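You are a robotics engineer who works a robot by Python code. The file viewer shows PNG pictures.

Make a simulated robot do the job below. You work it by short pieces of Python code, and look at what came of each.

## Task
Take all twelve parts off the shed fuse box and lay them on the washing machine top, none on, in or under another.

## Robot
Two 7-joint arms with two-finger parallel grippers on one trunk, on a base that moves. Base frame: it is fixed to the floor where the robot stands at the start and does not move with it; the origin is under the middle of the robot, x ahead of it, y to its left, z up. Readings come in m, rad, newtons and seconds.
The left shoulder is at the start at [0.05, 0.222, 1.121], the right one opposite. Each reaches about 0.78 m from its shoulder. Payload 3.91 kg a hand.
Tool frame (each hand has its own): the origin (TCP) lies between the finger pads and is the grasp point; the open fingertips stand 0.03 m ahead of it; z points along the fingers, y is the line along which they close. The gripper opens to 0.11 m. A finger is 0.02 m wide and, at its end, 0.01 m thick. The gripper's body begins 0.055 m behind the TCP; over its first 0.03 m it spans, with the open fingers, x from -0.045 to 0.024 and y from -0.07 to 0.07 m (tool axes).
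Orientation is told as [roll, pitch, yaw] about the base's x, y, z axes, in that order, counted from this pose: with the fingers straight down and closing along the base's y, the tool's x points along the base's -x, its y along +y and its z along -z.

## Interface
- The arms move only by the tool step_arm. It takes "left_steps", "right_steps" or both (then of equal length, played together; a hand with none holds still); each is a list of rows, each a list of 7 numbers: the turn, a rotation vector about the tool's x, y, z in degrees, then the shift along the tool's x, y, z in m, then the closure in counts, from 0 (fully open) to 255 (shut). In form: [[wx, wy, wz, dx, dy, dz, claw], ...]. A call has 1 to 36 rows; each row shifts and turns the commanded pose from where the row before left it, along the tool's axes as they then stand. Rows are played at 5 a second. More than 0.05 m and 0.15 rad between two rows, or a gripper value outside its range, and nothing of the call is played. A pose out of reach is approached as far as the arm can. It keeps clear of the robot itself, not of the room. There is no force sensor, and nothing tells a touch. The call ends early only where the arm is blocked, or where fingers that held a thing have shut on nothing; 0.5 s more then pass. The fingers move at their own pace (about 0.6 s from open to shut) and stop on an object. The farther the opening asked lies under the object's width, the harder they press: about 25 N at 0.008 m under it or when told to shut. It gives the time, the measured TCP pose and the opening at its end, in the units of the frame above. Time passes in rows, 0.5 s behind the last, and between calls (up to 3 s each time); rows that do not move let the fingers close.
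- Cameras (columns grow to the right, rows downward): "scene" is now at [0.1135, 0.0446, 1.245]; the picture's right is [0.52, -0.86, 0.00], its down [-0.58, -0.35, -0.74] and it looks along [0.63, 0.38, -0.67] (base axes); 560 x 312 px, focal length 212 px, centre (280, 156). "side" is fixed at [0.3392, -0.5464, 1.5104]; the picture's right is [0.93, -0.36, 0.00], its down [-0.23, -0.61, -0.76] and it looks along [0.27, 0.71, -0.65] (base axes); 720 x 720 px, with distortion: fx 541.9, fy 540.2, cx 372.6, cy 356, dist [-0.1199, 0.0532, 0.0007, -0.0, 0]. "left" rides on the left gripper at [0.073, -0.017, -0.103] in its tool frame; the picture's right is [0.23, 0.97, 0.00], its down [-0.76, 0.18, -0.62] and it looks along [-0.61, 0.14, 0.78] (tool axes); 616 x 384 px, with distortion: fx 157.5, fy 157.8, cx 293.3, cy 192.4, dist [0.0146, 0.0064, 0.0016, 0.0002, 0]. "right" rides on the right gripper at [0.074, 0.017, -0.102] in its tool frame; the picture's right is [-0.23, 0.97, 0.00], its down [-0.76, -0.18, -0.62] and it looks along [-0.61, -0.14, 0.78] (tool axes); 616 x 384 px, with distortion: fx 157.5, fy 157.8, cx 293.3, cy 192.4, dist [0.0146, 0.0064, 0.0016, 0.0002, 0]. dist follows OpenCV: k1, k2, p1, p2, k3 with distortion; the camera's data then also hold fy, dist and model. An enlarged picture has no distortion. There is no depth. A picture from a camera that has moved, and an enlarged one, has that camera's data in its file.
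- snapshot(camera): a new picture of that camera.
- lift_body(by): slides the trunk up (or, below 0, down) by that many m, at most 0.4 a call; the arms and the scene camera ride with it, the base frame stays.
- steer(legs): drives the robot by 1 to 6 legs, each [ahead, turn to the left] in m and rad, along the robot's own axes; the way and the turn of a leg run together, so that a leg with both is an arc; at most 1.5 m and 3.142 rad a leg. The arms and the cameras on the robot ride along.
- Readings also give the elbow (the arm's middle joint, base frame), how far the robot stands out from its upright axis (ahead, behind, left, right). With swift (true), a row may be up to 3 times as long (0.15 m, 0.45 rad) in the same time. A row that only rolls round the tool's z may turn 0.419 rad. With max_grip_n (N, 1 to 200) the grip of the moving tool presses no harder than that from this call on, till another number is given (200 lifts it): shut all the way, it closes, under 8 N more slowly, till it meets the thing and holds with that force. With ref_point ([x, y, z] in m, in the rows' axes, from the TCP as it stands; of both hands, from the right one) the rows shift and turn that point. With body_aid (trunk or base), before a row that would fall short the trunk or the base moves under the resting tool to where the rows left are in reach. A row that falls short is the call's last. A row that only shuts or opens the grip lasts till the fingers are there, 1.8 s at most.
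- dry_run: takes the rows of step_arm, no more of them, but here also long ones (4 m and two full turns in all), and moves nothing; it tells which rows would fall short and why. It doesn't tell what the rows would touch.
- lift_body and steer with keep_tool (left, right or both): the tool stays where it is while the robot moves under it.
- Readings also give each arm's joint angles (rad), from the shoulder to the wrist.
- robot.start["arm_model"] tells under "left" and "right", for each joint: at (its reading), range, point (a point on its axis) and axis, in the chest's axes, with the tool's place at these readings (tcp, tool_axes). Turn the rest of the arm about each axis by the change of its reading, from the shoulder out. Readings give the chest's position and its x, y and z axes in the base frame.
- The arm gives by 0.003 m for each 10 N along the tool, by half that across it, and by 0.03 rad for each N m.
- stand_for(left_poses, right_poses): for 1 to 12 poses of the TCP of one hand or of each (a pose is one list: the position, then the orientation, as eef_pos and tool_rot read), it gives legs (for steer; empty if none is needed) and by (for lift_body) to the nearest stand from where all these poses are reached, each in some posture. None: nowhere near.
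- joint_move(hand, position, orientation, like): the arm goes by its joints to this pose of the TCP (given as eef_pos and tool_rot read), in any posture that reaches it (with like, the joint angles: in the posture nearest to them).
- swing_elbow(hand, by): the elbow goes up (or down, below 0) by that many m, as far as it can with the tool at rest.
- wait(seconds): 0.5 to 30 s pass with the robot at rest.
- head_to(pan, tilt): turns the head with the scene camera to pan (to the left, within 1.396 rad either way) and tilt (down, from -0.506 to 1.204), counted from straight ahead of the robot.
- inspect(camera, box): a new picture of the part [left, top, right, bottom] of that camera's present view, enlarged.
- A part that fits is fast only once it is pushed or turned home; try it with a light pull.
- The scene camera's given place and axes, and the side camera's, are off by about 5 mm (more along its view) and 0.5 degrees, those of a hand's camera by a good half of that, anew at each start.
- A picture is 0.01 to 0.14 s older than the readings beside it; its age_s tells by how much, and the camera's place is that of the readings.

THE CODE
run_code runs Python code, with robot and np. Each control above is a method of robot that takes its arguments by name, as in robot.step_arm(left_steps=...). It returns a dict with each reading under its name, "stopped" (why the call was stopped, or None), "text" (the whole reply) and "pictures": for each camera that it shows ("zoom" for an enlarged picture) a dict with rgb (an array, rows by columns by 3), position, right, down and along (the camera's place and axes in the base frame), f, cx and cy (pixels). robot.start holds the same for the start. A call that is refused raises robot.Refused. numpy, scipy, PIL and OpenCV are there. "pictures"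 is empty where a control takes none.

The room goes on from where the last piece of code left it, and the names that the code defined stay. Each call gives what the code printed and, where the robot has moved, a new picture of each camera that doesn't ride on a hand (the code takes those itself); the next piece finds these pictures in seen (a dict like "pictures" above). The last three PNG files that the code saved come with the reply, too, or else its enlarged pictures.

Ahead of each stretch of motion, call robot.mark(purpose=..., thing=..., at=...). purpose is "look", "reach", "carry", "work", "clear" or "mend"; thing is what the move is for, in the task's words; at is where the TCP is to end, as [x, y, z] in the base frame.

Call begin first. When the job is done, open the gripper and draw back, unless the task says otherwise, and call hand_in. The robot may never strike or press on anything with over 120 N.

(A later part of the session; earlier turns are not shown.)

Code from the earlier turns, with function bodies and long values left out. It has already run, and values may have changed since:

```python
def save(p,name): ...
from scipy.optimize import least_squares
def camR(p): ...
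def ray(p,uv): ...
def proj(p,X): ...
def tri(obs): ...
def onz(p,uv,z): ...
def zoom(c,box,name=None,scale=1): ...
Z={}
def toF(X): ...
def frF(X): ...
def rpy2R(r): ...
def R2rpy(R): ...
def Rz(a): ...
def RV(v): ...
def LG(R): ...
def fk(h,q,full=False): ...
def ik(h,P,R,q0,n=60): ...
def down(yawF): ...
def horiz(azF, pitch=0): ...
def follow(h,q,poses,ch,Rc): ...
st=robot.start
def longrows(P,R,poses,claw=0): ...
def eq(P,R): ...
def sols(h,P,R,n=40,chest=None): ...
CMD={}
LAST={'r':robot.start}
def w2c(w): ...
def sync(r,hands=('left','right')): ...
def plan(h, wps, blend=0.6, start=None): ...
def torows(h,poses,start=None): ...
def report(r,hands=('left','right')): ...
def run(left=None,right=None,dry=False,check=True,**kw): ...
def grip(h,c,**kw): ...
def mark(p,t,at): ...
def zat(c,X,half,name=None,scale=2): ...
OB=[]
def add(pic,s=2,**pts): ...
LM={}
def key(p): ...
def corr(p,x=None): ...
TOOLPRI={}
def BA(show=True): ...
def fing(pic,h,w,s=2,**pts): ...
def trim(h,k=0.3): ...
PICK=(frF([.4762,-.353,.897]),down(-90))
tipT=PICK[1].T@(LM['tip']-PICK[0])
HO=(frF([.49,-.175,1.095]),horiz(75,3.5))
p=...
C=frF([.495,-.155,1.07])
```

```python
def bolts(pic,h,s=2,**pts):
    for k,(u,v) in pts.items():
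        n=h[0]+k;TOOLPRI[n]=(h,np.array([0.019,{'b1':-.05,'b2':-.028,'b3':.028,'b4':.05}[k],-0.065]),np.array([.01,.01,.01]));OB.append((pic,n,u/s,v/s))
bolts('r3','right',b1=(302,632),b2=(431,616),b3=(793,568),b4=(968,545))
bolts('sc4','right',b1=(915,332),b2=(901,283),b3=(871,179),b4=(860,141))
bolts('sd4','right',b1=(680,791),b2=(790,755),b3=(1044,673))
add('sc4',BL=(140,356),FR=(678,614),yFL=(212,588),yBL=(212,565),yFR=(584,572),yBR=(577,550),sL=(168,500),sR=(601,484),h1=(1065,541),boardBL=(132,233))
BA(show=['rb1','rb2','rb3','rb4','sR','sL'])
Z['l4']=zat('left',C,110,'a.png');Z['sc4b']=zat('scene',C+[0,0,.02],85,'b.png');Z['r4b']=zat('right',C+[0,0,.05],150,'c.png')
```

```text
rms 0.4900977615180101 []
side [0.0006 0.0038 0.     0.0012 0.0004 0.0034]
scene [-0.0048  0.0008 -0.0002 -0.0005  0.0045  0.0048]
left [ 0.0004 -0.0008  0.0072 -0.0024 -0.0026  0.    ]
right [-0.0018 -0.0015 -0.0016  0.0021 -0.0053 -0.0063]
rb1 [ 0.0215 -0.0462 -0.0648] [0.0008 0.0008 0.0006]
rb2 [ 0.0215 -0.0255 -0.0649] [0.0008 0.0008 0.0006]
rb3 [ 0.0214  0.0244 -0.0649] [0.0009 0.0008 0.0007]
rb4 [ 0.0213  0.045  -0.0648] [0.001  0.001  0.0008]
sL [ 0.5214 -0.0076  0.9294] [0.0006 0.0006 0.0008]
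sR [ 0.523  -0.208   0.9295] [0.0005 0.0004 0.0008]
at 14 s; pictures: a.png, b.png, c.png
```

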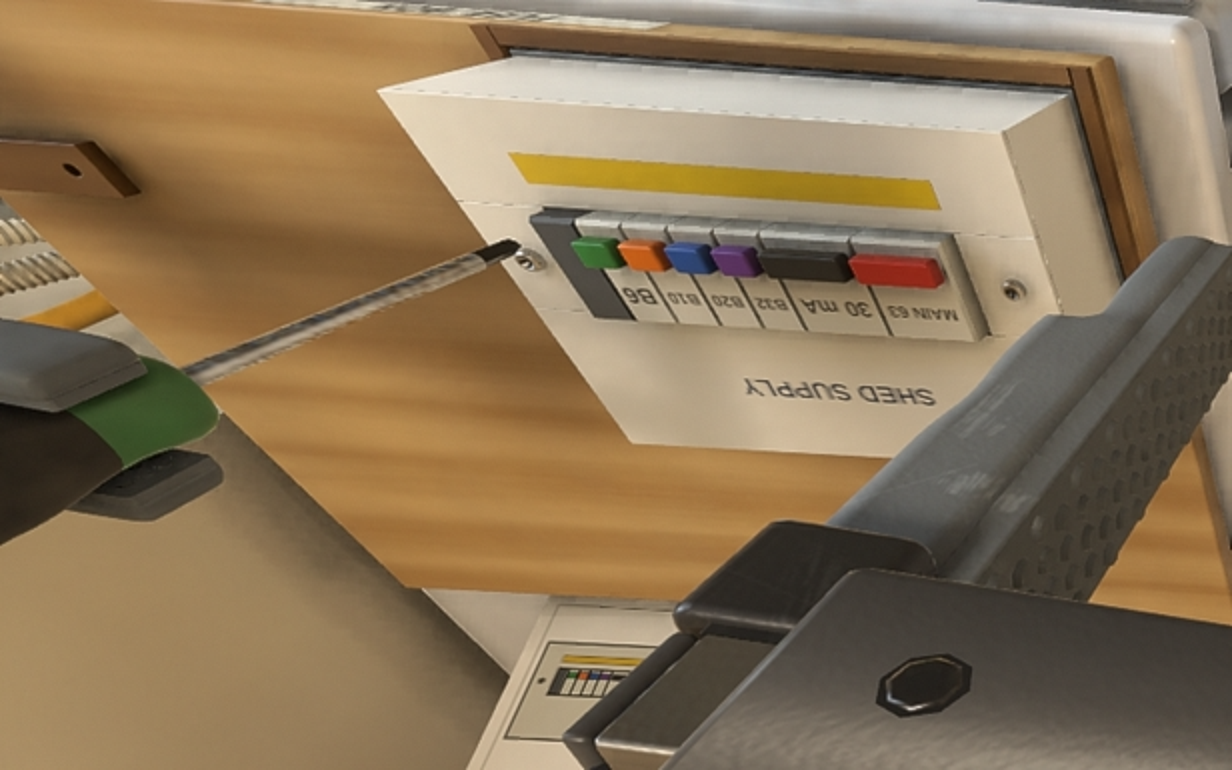

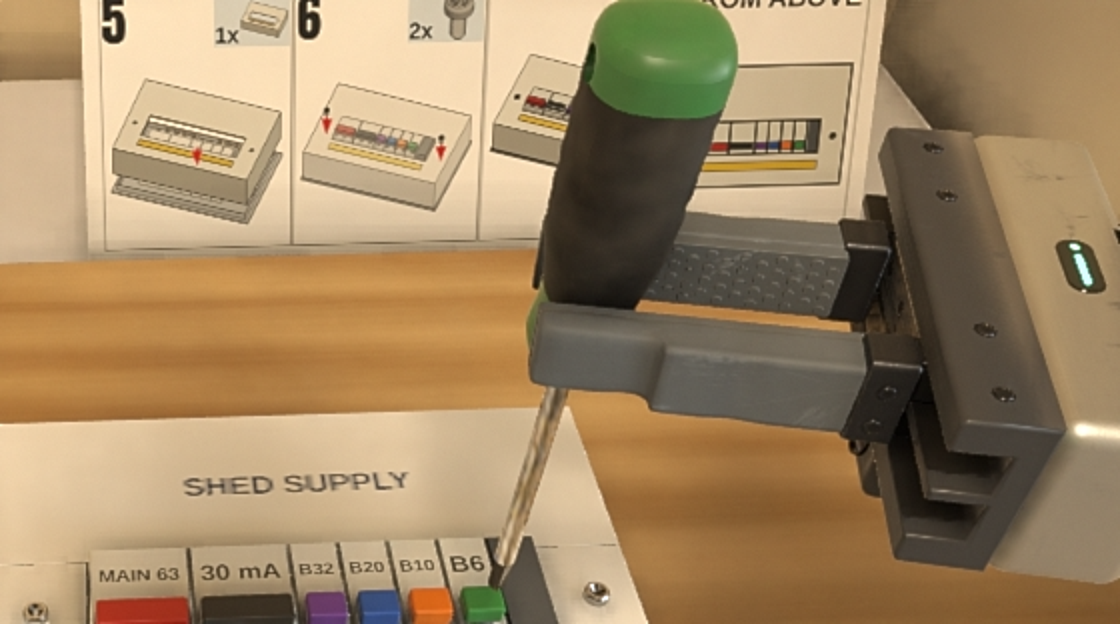

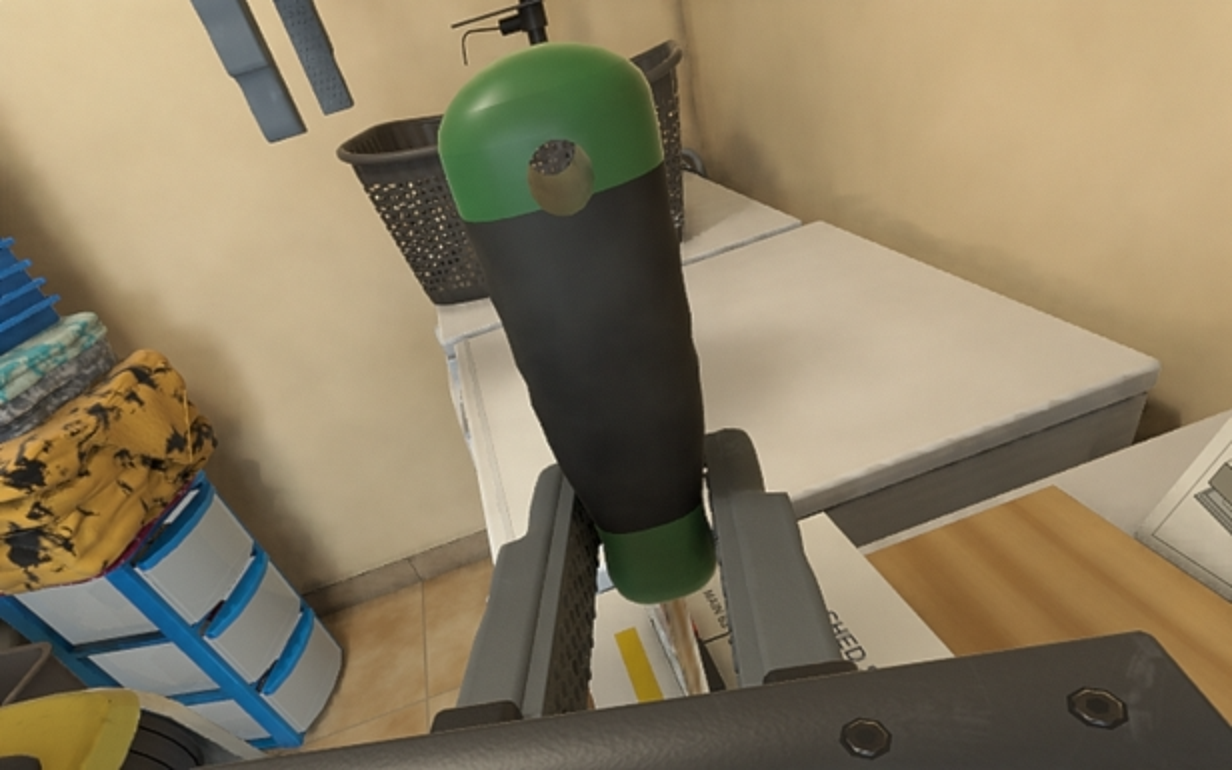

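```python
add('l4',FR=(377,90),FL=(1003,133),BR=(632,443),yFR=(508,153),yBR=(529,183),yFL=(932,180),yBL=(942,210),sR=(525,261),sL=(1011,292),h1=(72,170),bFR=(513,55))
bolts('l4','left',b1=(924,685));bolts('L0','left',b1=(352,445),b2=(479,462),b3=(738,500),b4=(829,513))
for h in 'lr':
    for k,y in dict(b1=-.0455,b2=-.025,b3=.025,b4=.0455).items(): TOOLPRI[h+k]=(TOOLPRI[h+k][0],np.array([.0214,y,-.0649]),np.array([.0006,.0002,.0006]))
add('r4b',boardBL=(1056,486),BL=(829,512))
BA(show=['rb1','rb4','lb1','lb4','sR','sL','FR','FL','BL','BR'])
def fitline(ob,z0,z1):
    rs=[ray(corr(Z[p]),(u/2,v/2)) for p,u,v in ob]
    def res(x):
        A=np.array([x[0],x[1],z0]);B=np.array([x[2],x[3],z1]);out=[]
        for o,v in rs:
            n=np.cross(B-A,v);out.append((A-o)@n/np.linalg.norm(n))
        return np.array(out)
    s=least_squares(res,[C[0],C[1],C[0],C[1]]);print((s.fun*1e3).round(1))
    return np.array([*s.x[:2],z0]),np.array([*s.x[2:],z1])
A,B=fitline([('l4',519,245),('l4',195,375),('sc4',522,480),('sc4b',556,390),('sc4b',651,105),('sc4b',620,200),('sc4b',598,285),('sd4',708,335),('sd4',716,490),('r4b',564,190),('r4b',612,375),('r4b',660,560),('r4b',697,690)],0.97,1.16)
print(toF(A),toF(B))
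X,e=tri([(corr(Z['l4']),(519/2,245/2)),(corr(Z['sc4']),(522/2,481/2))]);print('tip',toF(X),e);TIP=X
X,e=tri([(corr(Z['r4b']),(561/2,178/2)),(corr(Z['sd4']),(753/2,341/2))]);print('hole',toF(X),e);HOLE=X
```

```text
rms 0.5127205179339867 [(('L0', 'lf1100mp'), array([-0.6, -2.6]))]
side [ 0.0021  0.004   0.0007  0.0018 -0.0015  0.0033]
scene [-0.0044  0.0004 -0.0006 -0.001   0.0032  0.0045]
left [ 0.0011  0.0019  0.0055  0.001  -0.0049 -0.0001]
right [-0.0019 -0.0014 -0.0019  0.0015 -0.0037 -0.0063]
BL [0.6168 0.0088 0.9258] [0.0005 0.0005 0.0005]
BR [ 0.6184 -0.2223  0.9256] [0.0005 0.0004 0.0005]
FL [0.456  0.0074 0.9256] [0.0004 0.0004 0.0005]
FR [ 0.4576 -0.2238  0.9257] [0.0004 0.0003 0.0005]
lb1 [ 0.0219 -0.0455 -0.0646] [0.0005 0.0002 0.0004]
lb4 [ 0.0216  0.0455 -0.0647] [0.0004 0.0002 0.0004]
rb1 [ 0.0215 -0.0455 -0.0649] [0.0004 0.0002 0.0003]
rb4 [ 0.0214  0.0455 -0.0649] [0.0004 0.0002 0.0004]
sL [ 0.5213 -0.0074  0.9298] [0.0005 0.0004 0.0006]
sR [ 0.5231 -0.2078  0.9298] [0.0004 0.0003 0.0005]
[-0.8 -1.7  0.7 -0.4 -0.5 -0.4  1.1  0.6  0.8 -0.3 -0.7 -1.2 -0.9]
[ 0.4944 -0.1558  0.97  ] [ 0.4929 -0.1596  1.16  ]
tip [ 0.496  -0.1575  0.9697] [0.0001 0.0001]
hole [ 0.4912 -0.1743  1.1617] [0.0009 0.0009]
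at 14 s; pictures: none, as the robot has not moved
```

```python
ch=np.array([0.1075,0.0143,1.2114]);Rc=Rz(0.2484)
P=frF([.485,-.05,1.235]);R=down(-15)
qL,e=ik('left',Rc.T@(P-ch),Rc.T@R,[1.75,0.35,-1.3,1.7,-1.4,1.8,-1.8]);print(qL,e)
mark('reach','screwdriver',frF([.4945,-.159,1.14]))
r=robot.joint_move(hand='left',position=[float(x) for x in P],orientation=[float(x) for x in R2rpy(R)],like=[float(x) for x in qL])
LAST['r']=r;CMD['left']=(P,R);report(r)
Z['l5']=zat('left',C,150,'a.png')
```

```text
[ 1.88    0.3038 -1.2294  1.6121 -1.2308  1.974  -1.822 ] 2.6761487874301864e-07
t 17.9 stopped None chest [0.1066, 0.014, 1.2118]
left F [ 0.4845 -0.0501  1.2342] err mm [-0.5 -0.1 -0.8] rot err [ 0.002  0.001 -0.003] w 0.1099 q [1.934, 0.321, -1.3, 1.611, -1.185, 1.923, -1.845] elb [0.46 0.22 1.32]
right F [ 0.49   -0.1746  1.0961] err mm [-0.   0.4  1.1] rot err [-0.003 -0.002 -0.001] w 0.0265 q [1.084, 1.114, -1.349, 1.993, -0.229, 0.588, -1.681] elb [ 0.21 -0.53  1.14]
at 18 s; pictures: scene, side, a.png
```

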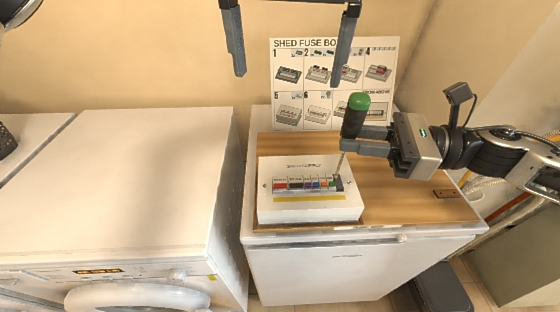

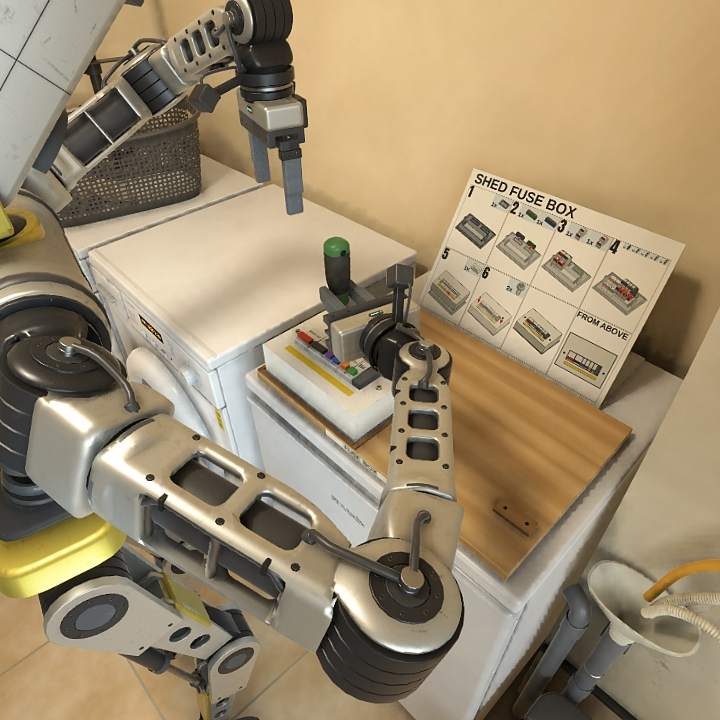

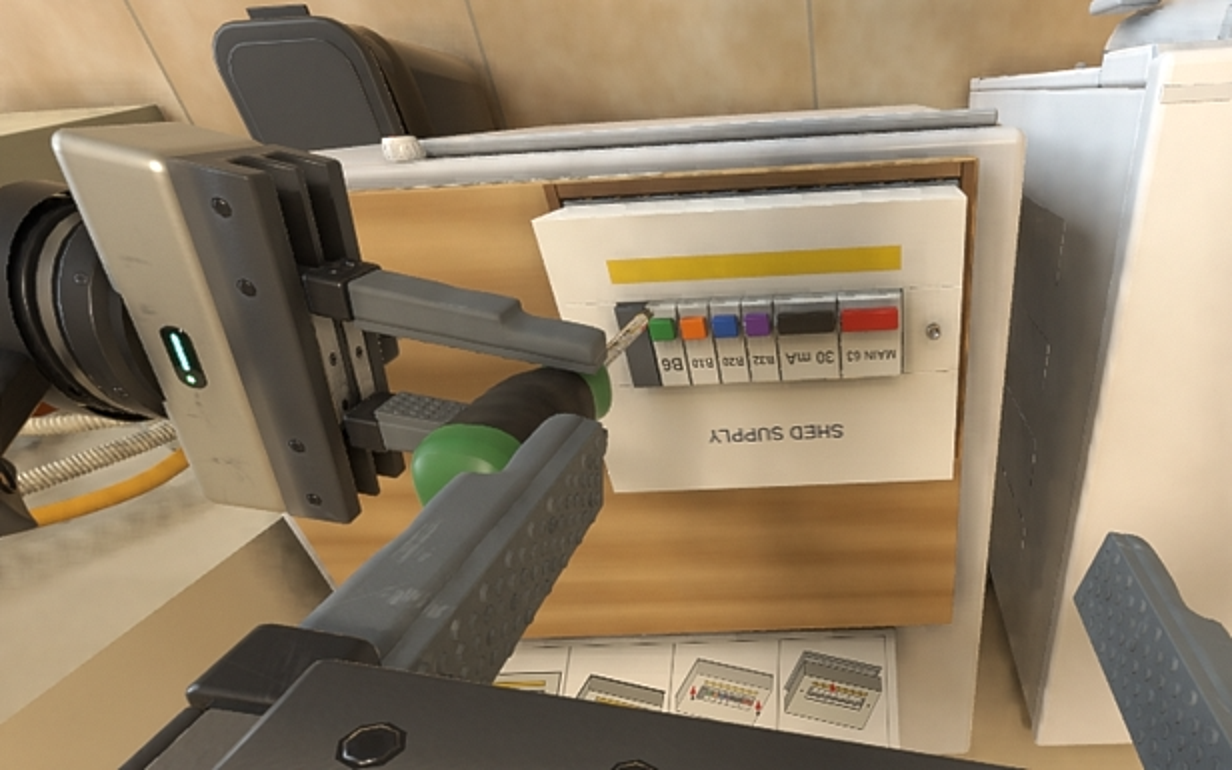

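```python
add('l5',FR=(531,220),FL=(966,193),BL=(952,479),BR=(614,492),yFR=(607,261),yBR=(613,284),yFL=(902,245),yBL=(901,269),sL=(932,331))
bolts('l5','right',b1=(222,207),b2=(247,287),b3=(297,445),b4=(314,498));bolts('l5','left',b1=(371,744))
fing('l5','left',0.11,pp=(1111,532),mp=(1074,597),pm=(606,431),mm=(604,504))
BA(show=['sR','sL'])
X,e=tri([(corr(Z['l4']),(519/2,245/2)),(corr(Z['sc4']),(522/2,481/2)),(corr(Z['l5']),(652/2,309/2))]);print('tip',toF(X),e)
trim('left',0.5)
p=plan('left',[dict(P=frF([.4945,-.159,1.232]),c=w2c(0.065)),dict(P=frF([.4945,-.159,1.165]),v=0.1,c=w2c(0.055))])
run(left=p)
C2=frF([.4945,-.159,1.15])
Z['l6']=zat('left',C2-[0,0,.03],150,'a.png');Z['r6']=zat('right',C2,170,'b.png');Z['sc6']=zat('scene',C2-[0,0,.04],130,'c.png')
```

```text
rms 0.5171801390425467 [(('l5', 'FL'), array([0.3, 2.5]))]
side [ 0.0006  0.0042  0.0015  0.0021 -0.0001  0.0032]
scene [-0.0047  0.0007 -0.0001 -0.0004  0.0039  0.0049]
left [ 0.0011  0.0005  0.0055 -0.0021 -0.0056  0.0005]
right [-0.002  -0.0015 -0.0018  0.0017 -0.0036 -0.0059]
sL [ 0.521  -0.0075  0.9301] [0.0005 0.0004 0.0006]
sR [ 0.5227 -0.2076  0.9301] [0.0004 0.0004 0.0006]
tip [ 0.4942 -0.1562  0.9713] [0.0008 0.0007 0.001 ]
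t 20.2 stopped None chest [0.1067, 0.0142, 1.2119]
left F [ 0.496  -0.1602  1.1655] err mm [ 1.5 -1.2  0.5] rot err [ 0.001  0.001 -0.001] w 0.0551 q [1.941, 0.012, -1.553, 1.347, -1.213, 1.674, -1.895] elb [0.46 0.13 1.32]
at 20 s; pictures: scene, side, a.png, b.png, c.png
```

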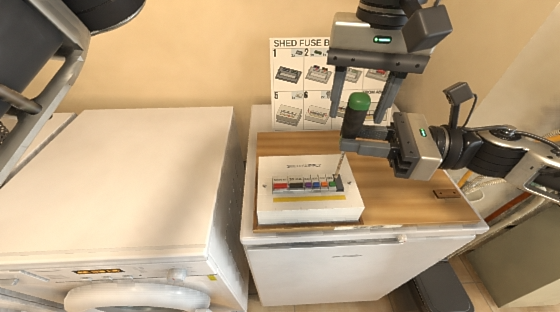

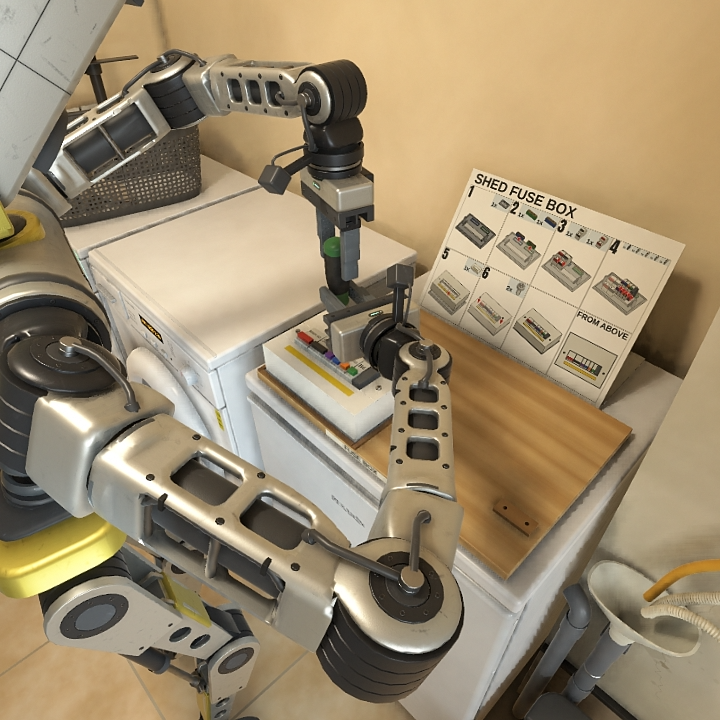

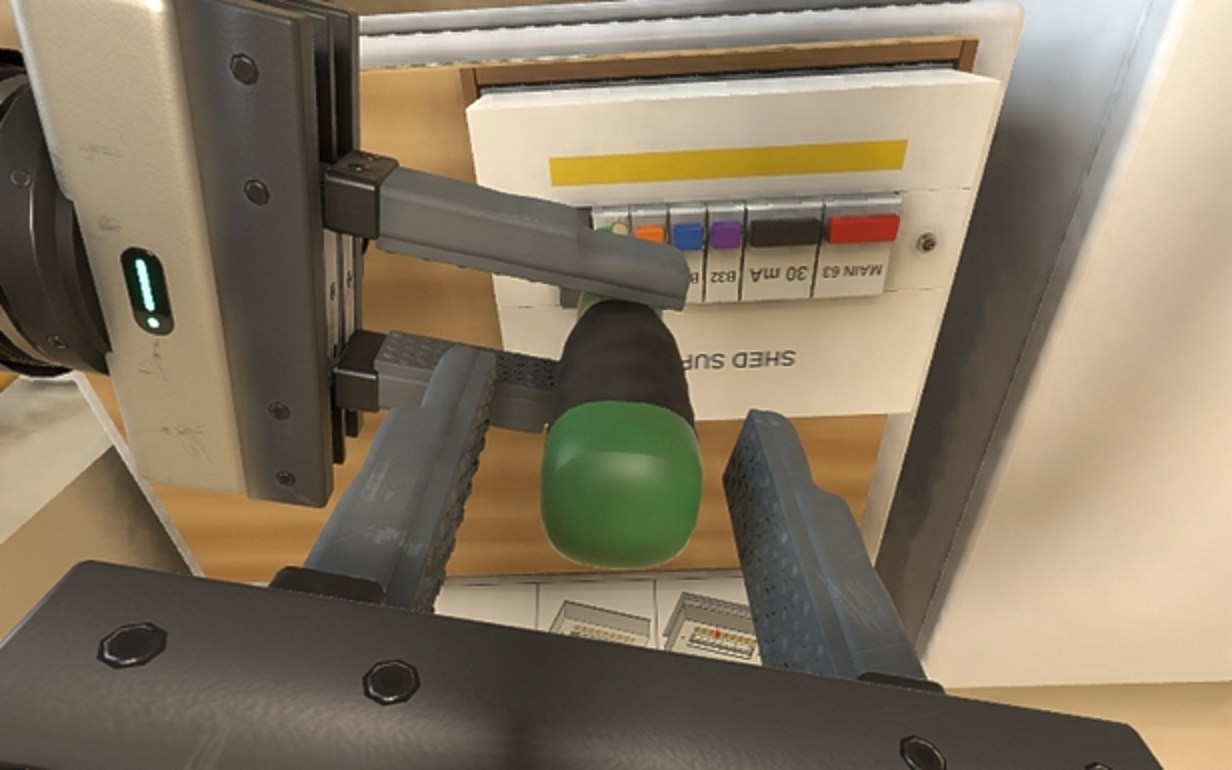

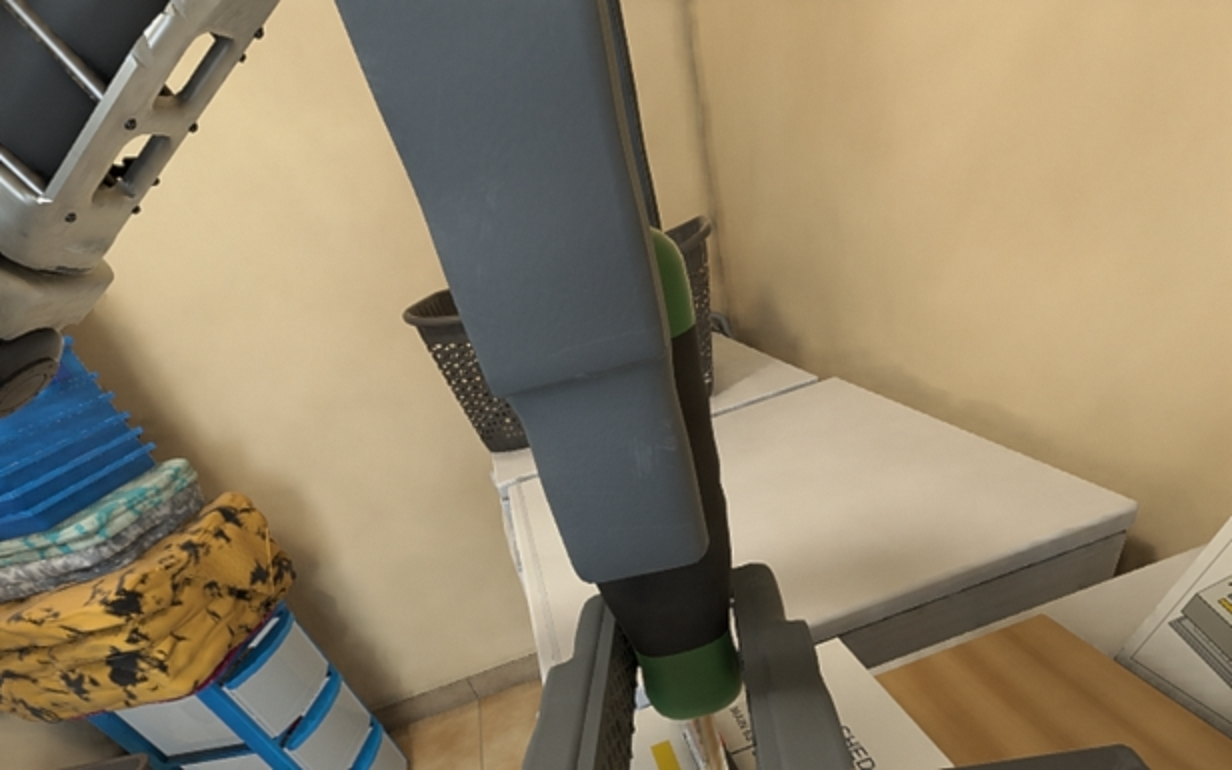

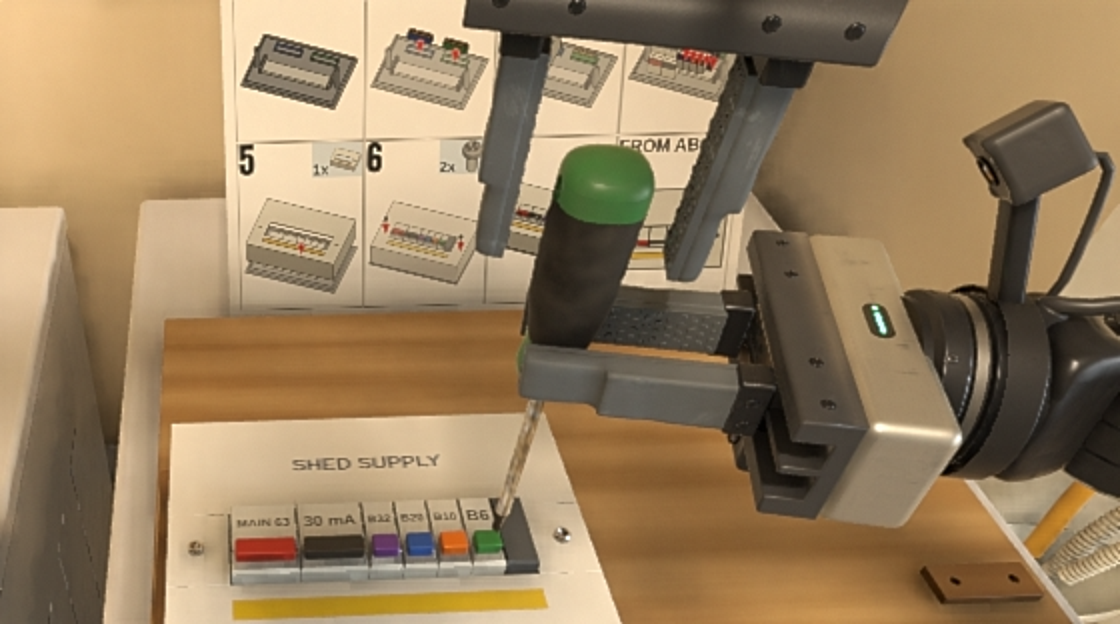

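```python
def intool(pic,uv,h,ax,val,s=2):
    z=Z[pic];P,R=Z[pic]['tools'][h] if isinstance(h,str) else h;o,v=ray(corr(z),(uv[0]/s,uv[1]/s));o=R.T@(o-P);v=R.T@v
    return o+v*(val-o[ax])/v[ax]
add('l6',FR=(466,108),FL=(1000,79),BL=(912,412),yFR=(549,158),yBR=(553,187),yFL=(908,139),yBL=(903,168),sL=(926,243))
bolts('l6','right',b1=(244,67),b2=(256,191),b3=(279,410),b4=(286,479));bolts('l6','left',b1=(132,645),b2=(391,682),b3=(922,755))
fing('l6','left',0.0551,pp=(751,410),mp=(723,479),pm=(497,353))
bolts('sc6','left',b1=(855,31),b2=(772,23),b3=(577,5));bolts('sc6','right',b1=(828,405),b2=(816,362),b3=(791,274),b4=(782,243))
add('sc6',BL=(172,424),sL=(196,546),sR=(563,533),h1=(956,581),h2=(1014,579),yFR=(549,608),yBR=(543,589),yBL=(233,601))
BA(show=['sR','sL'])
TL=Z['l6']['tools']['left']
print('finger',intool('r6',(643,568),TL,1,-0.034),intool('r6',(470,0),TL,1,-0.042))
for uv in [(564,190),(612,375),(660,560),(697,690)]: print('r',intool('r4b',uv,TL,1,0.002))
for uv in [(622,490),(623,370),(620,225)]: print('l',intool('l6',uv,TL,0,0))
for uv in [(601,205),(580,290),(534,404),(496,530)]: print('sc',intool('sc6',uv,TL,0,0))
```

```text
rms 0.5077988180441484 []
side [ 0.0015  0.0044  0.001   0.0019 -0.0006  0.003 ]
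scene [-0.0044  0.001  -0.0002 -0.0001  0.0038  0.0044]
left [ 0.0009 -0.0006  0.0058 -0.0027 -0.006   0.0005]
right [-0.0018 -0.0014 -0.0017  0.0012 -0.0042 -0.0064]
sL [ 0.5211 -0.0079  0.9297] [0.0004 0.0004 0.0006]
sR [ 0.5229 -0.208   0.9297] [0.0004 0.0003 0.0006]
finger [ 0.0019 -0.034   0.0318] [ 0.001  -0.042  -0.0253]
r [0.0036 0.002  0.0092]
r [0.0038 0.002  0.0405]
r [0.004  0.002  0.0876]
r [0.0033 0.002  0.1381]
l [0.     0.001  0.0035]
l [0.     0.0017 0.0557]
l [0.     0.0017 0.1918]
sc [ 0.     -0.0003  0.011 ]
sc [ 0.     -0.0022  0.0475]
sc [0.     0.0019 0.1086]
sc [0.     0.0018 0.196 ]
at 20 s; pictures: none, as the robot has not moved
```

```python
trim('left',0.5)
P,R=CMD['left']
run(left=plan('left',[dict(P=P+R@np.array([0.002,0.001,0.025]),v=0.08,c=w2c(0.045))],blend=0.4))
grip('left',255)
HOL=CMD['left'];HOR=CMD['right'];print(toF(HOL[0]),toF(HOR[0]))
RW=(frF([.49,-.315,1.0]),horiz(78,8))
mark('clear','screwdriver',RW[0])
P,R=CMD['right']
p=plan('right',[dict(c=w2c(0.06),T=0.3),dict(P=P-R[:,2]*0.06,v=0.15),dict(P=RW[0],R=RW[1])])
run(right=p);report(LAST['r'])
TIPT=np.array([0,0,0.169])
def tipw(): 
    r=LAST['r'];return np.array(r['left_eef_pos'])+rpy2R(r['left_tool_rot'])@TIPT
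Z['l7']=zat('left',tipw(),40,'a.png');Z['r7']=zat('right',tipw(),40,'b.png');Z['sd7']=zat('side',tipw(),30,'c.png',1);Z['sc7']=zat('scene',tipw(),30)
```

```text
t 21.2 stopped None chest [0.1067, 0.0143, 1.2119]
left F [ 0.4943 -0.1564  1.1409] err mm [0.7 1.6 0.6] rot err [ 0.    -0.002 -0.001] w 0.0449 q [1.902, 0.03, -1.578, 1.405, -1.244, 1.63, -1.869] elb [0.47 0.13 1.31]
t 22.2 stopped None chest [0.1068, 0.0142, 1.2119]
left F [ 0.4937 -0.1578  1.1413] err mm [0.2 0.2 1. ] rot err [-0.002 -0.001 -0.001] w 0.029 q [1.902, 0.028, -1.576, 1.401, -1.244, 1.628, -1.871] elb [0.46 0.13 1.31]
[ 0.4935 -0.1581  1.1403] [ 0.49  -0.175  1.095]
t 25.1 stopped None chest [0.1067, 0.0142, 1.2114]
right F [ 0.4891 -0.3144  0.9999] err mm [-0.9  0.6 -0.1] rot err [0.003 0.    0.002] w 0.0595 q [0.951, 1.183, -1.375, 1.534, -0.19, 1.122, -1.934] elb [ 0.19 -0.54  1.14]
t 25.1 stopped None chest [0.1067, 0.0142, 1.2114]
left F [ 0.4937 -0.1578  1.1411] err mm [0.2 0.2 0.8] rot err [-0.002 -0.001 -0.001] w 0.029 q [1.902, 0.026, -1.576, 1.401, -1.244, 1.63, -1.871] elb [0.46 0.13 1.31]
right F [ 0.4891 -0.3144  0.9999] err mm [-0.9  0.6 -0.1] rot err [0.003 0.    0.002] w 0.0595 q [0.951, 1.183, -1.375, 1.534, -0.19, 1.122, -1.934] elb [ 0.19 -0.54  1.14]
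at 25 s; pictures: scene, side, a.png, b.png, c.png
```

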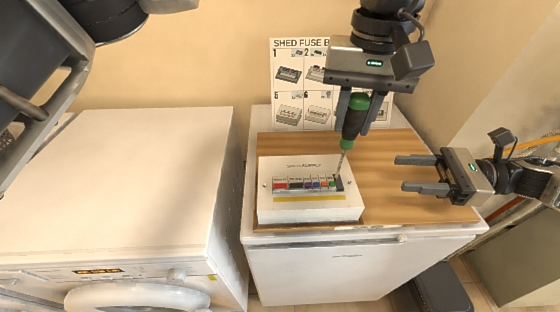

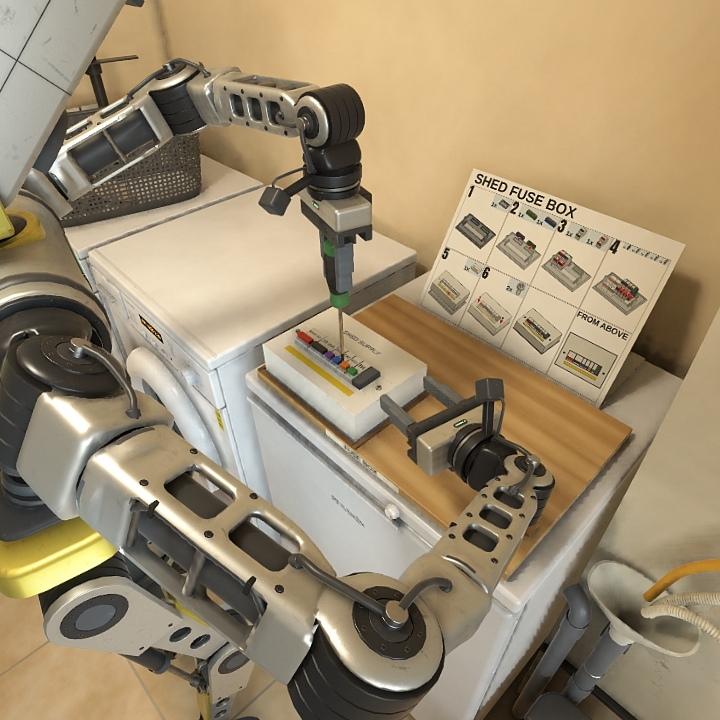

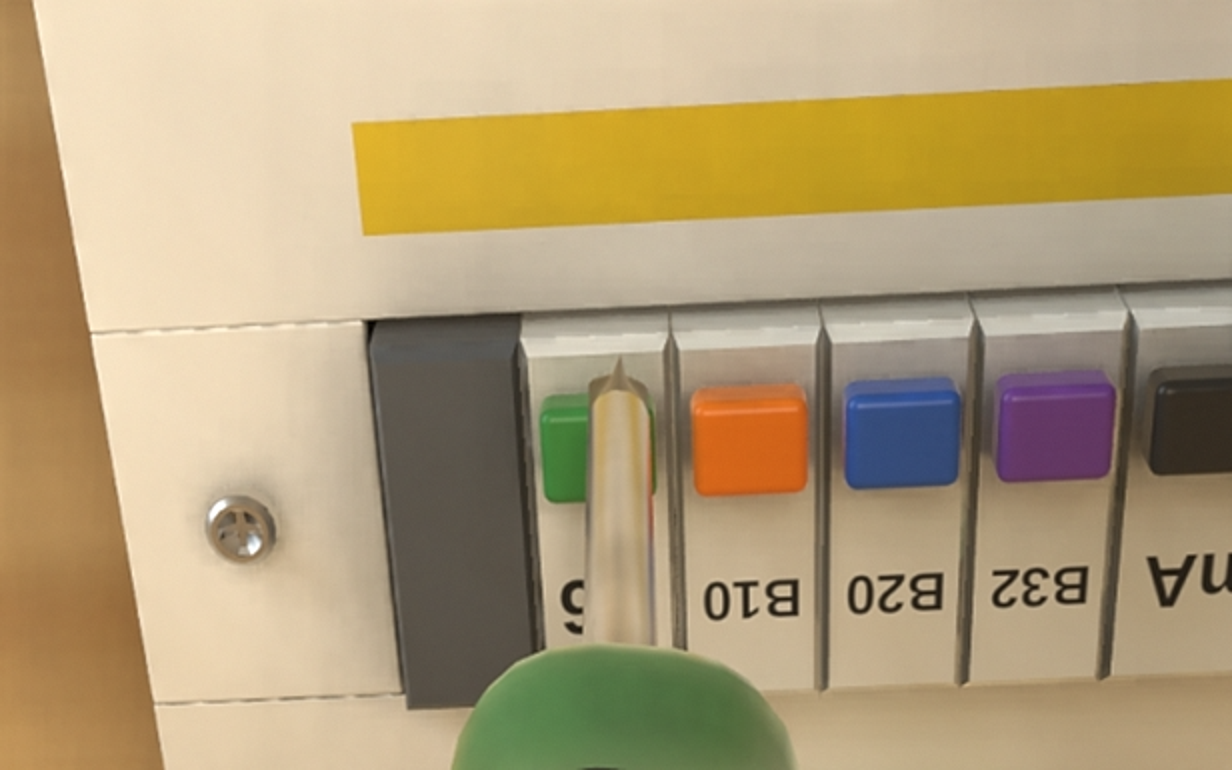

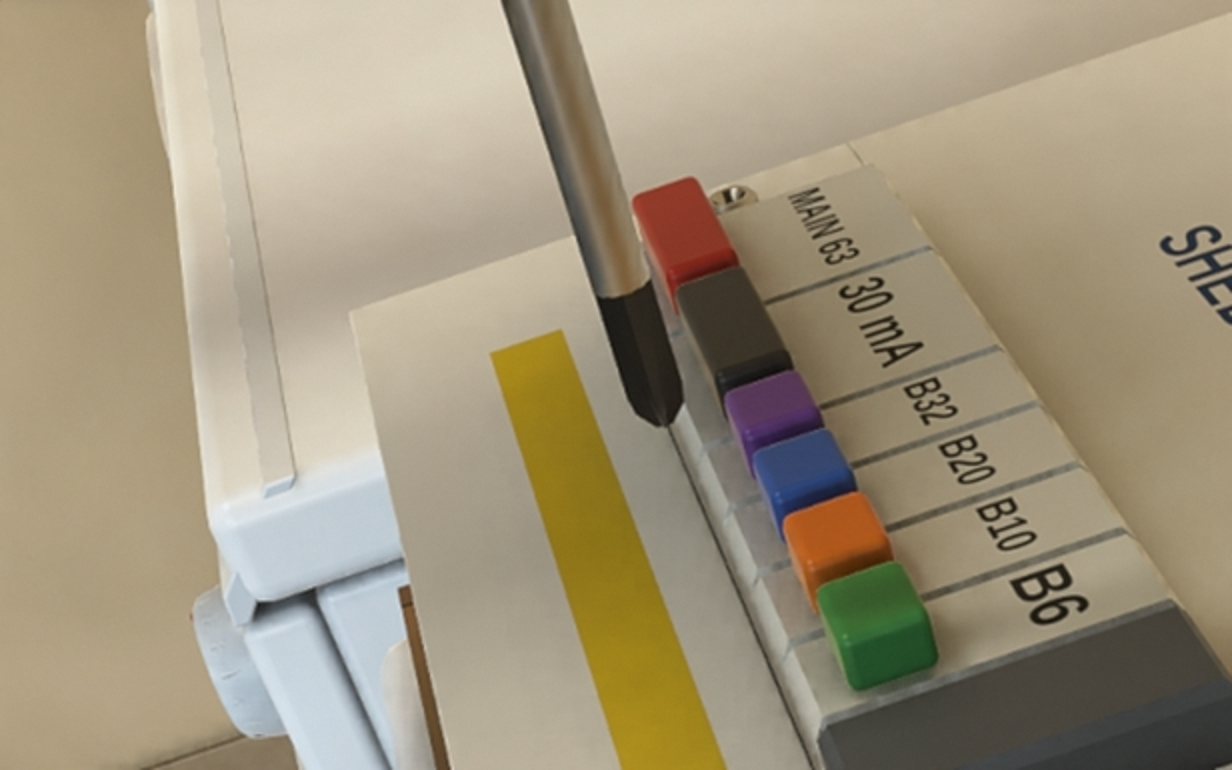

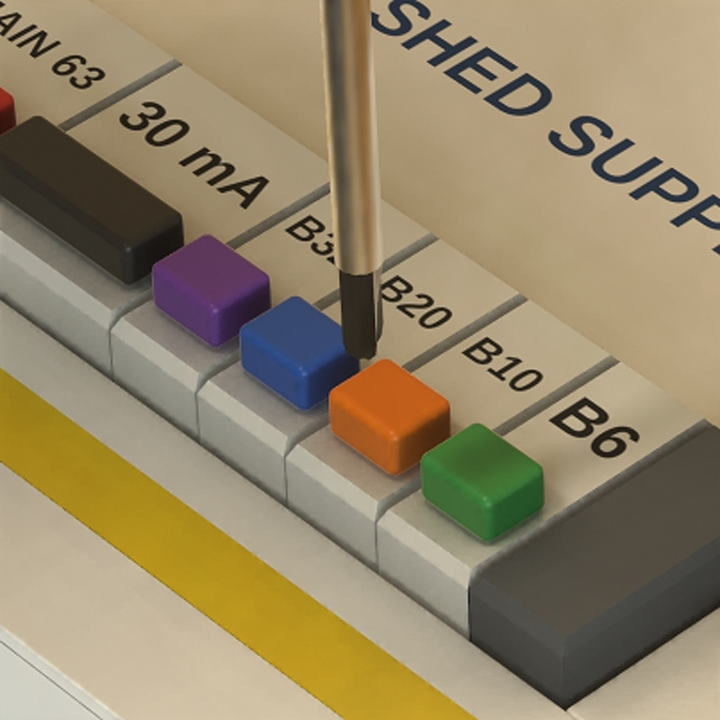

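```python
add('r7',FL=(348,312),yFL=(490,353),yBL=(562,330),sL=(733,194));add('l7',yFR=(351,123),yBR=(363,236),sR=(240,533))
BA(show=['sR','sL'])
X,e=tri([(corr(Z['r7']),(665/2,426/2)),(corr(Z['sd7']),(363,357)),(corr(Z['l7']),(619/2,379/2))]);TL=Z['l7']['tools']['left'];TIPT=TL[1].T@(X-TL[0]);print(toF(X),e,TIPT)
X,e=tri([(corr(Z['r7']),(623/2,281/2)),(corr(Z['sd7']),(360,260))]);BLKT=TL[1].T@(X-TL[0]);print(BLKT,e)
def drv(tip,psi):
    R=down(psi);return dict(P=np.array(tip)-R@TIPT,R=R)
trim('left',0.3)
w=drv(LM['sR']+[0,0,0.004],0);mark('reach','right cover screw',drv(LM['sR'],0)['P'])
p=plan('left',[dict(drv(LM['sR']+[0,0,0.03],0),v=0.12),dict(w,v=0.06)])
run(left=p)
def look3(X,tag,h=(18,15,14),cams=('right','scene','side')):
    for c,hh,n in zip(cams,h,'abc'): Z[c+tag]=zat(c,X,hh,n+'.png',1 if c=='side' else 2)
look3(LM['sR']+[0,0,0.004],'8')
```

```text
rms 0.5173795939791955 []
side [ 0.0014  0.0042  0.0009  0.002  -0.0005  0.0026]
scene [-0.0043  0.0011 -0.0003  0.0004  0.0036  0.0041]
left [ 0.0008 -0.0008  0.0057 -0.0025 -0.0062  0.0003]
right [-0.0018 -0.0015 -0.0017  0.0003 -0.0036 -0.0064]
sL [ 0.5214 -0.0078  0.9298] [0.0004 0.0004 0.0005]
sR [ 0.5231 -0.208   0.9298] [0.0004 0.0003 0.0005]
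[ 0.495  -0.1587  0.969 ] [0.0002 0.0003 0.0004] [-0.0015 -0.0005  0.1721]
[-0.0016 -0.0002  0.1562] [0. 0.]
t 27.1 stopped None chest [0.1067, 0.0142, 1.2114]
left F [ 0.5233 -0.2069  1.1063] err mm [1.8 0.5 0.4] rot err [0.002 0.001 0.003] w 0.029 q [1.836, -0.162, -1.648, 1.096, -1.283, 1.588, -1.737] elb [0.45 0.08 1.29]
at 27 s; pictures: scene, side, a.png, b.png, c.png
```

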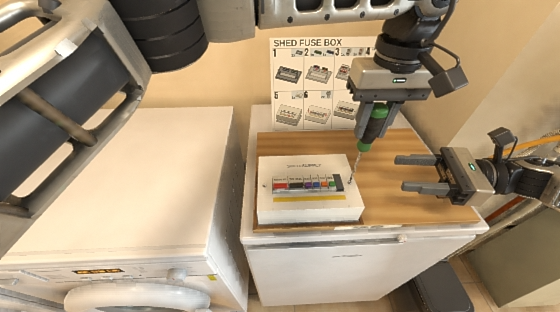

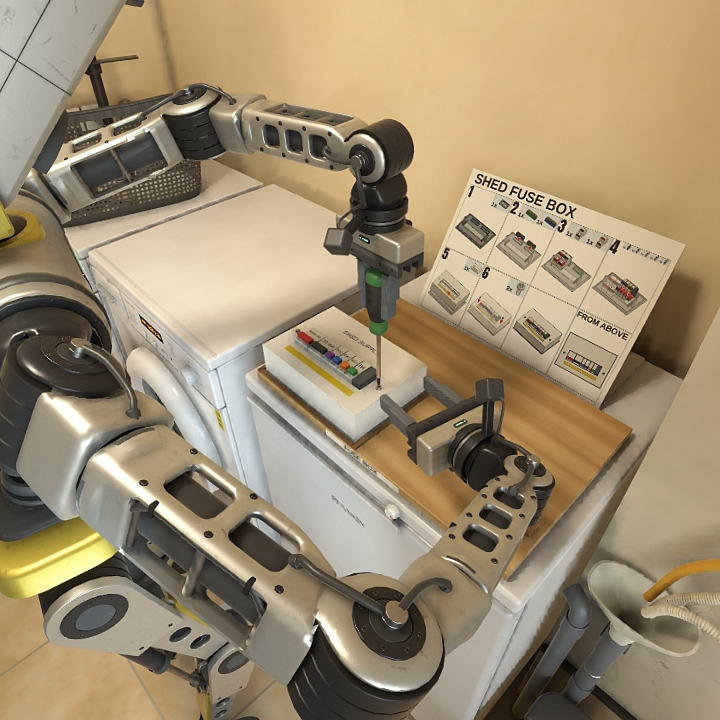

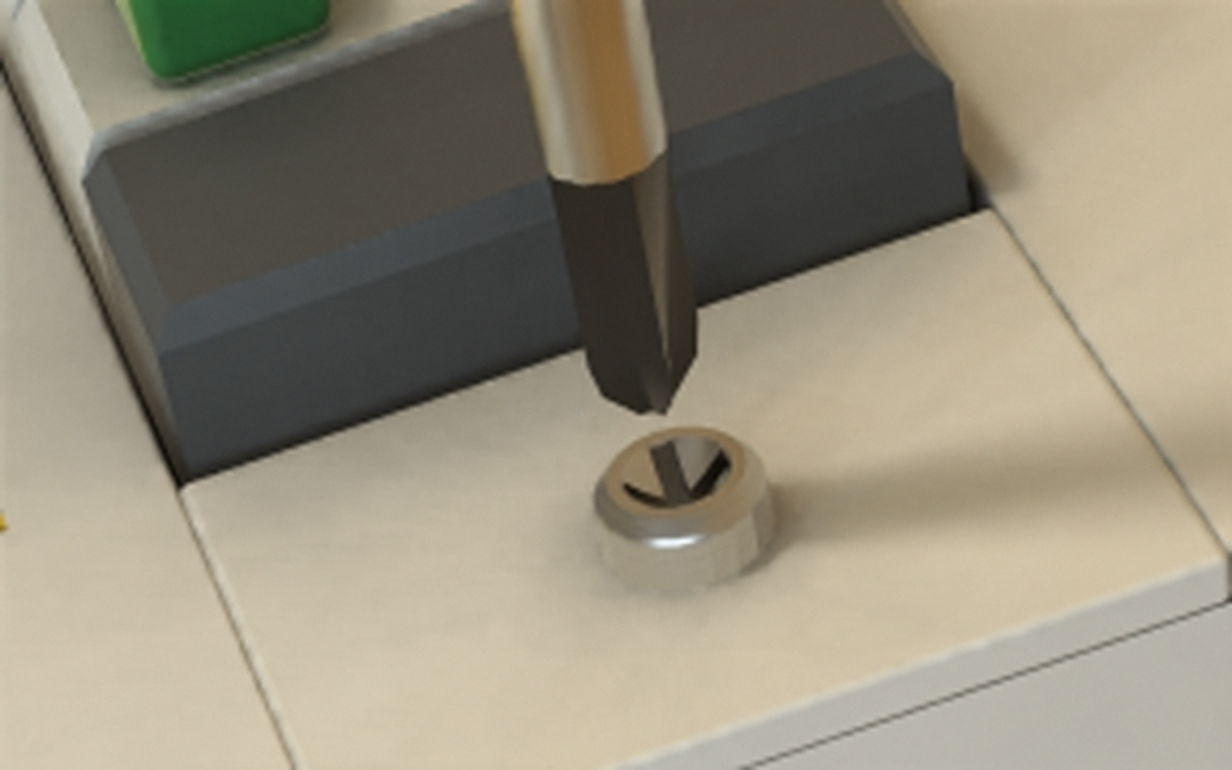

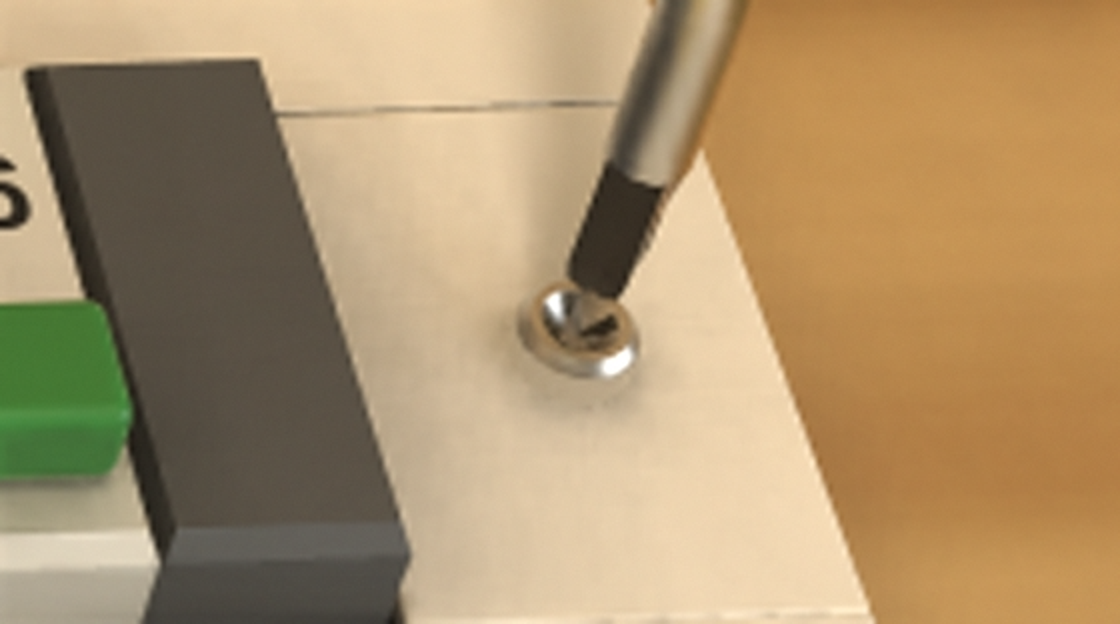

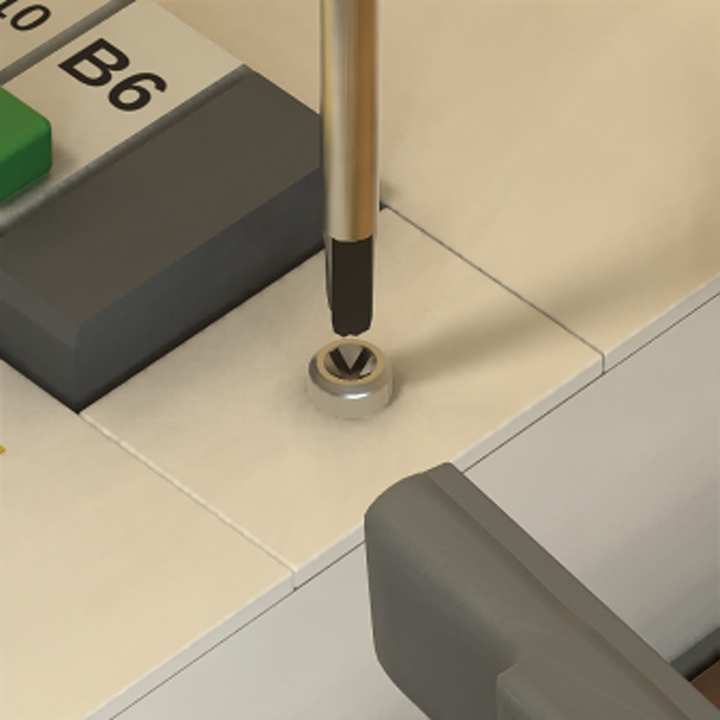

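```python
def diff(tag,X,**o):
    rs=[]
    for c,(a,b) in o.items():
        s=1 if c=='side' else 2;p=corr(Z[c+tag]);rs.append((p,proj(p,X)+(np.array(a)-np.array(b))/s))
    Y,e=tri(rs);print('diff F mm',(toF(Y-X)*1e3).round(2),(e*1e3).round(2));return Y-X
d=diff('8',LM['sR'],right=((652,404),(677,471)),side=((351,330),(350,360)),scene=((590,296),(580,320)))
# tie the commanded pose to what is seen
P,R=CMD['left'];CMD['left']=(LM['sR']+d-R@TIPT,R)
mark('work','right cover screw',drv(LM['sR']-[0,0,.004],0)['P'])
run(left=plan('left',[dict(drv(LM['sR']-[0,0,0.0045],0),v=0.02)],blend=0.4))
print(toF(tipw()-LM['sR'])*1e3)
look3(LM['sR']+[0,0,0.004],'9')
```

```text
diff F mm [-0.37  0.25  4.15] [0.23 0.58 0.48]
t 28.2 stopped None chest [0.1064, 0.0143, 1.2115]
left F [ 0.5216 -0.2073  1.0988] err mm [0.1 0.2 1.4] rot err [-0.     0.001  0.003] w 0.029 q [1.826, -0.162, -1.655, 1.101, -1.29, 1.576, -1.735] elb [0.46 0.07 1.28]
[-0.086   0.1764 -3.1231]
at 28 s; pictures: scene, side, a.png, b.png, c.png
```

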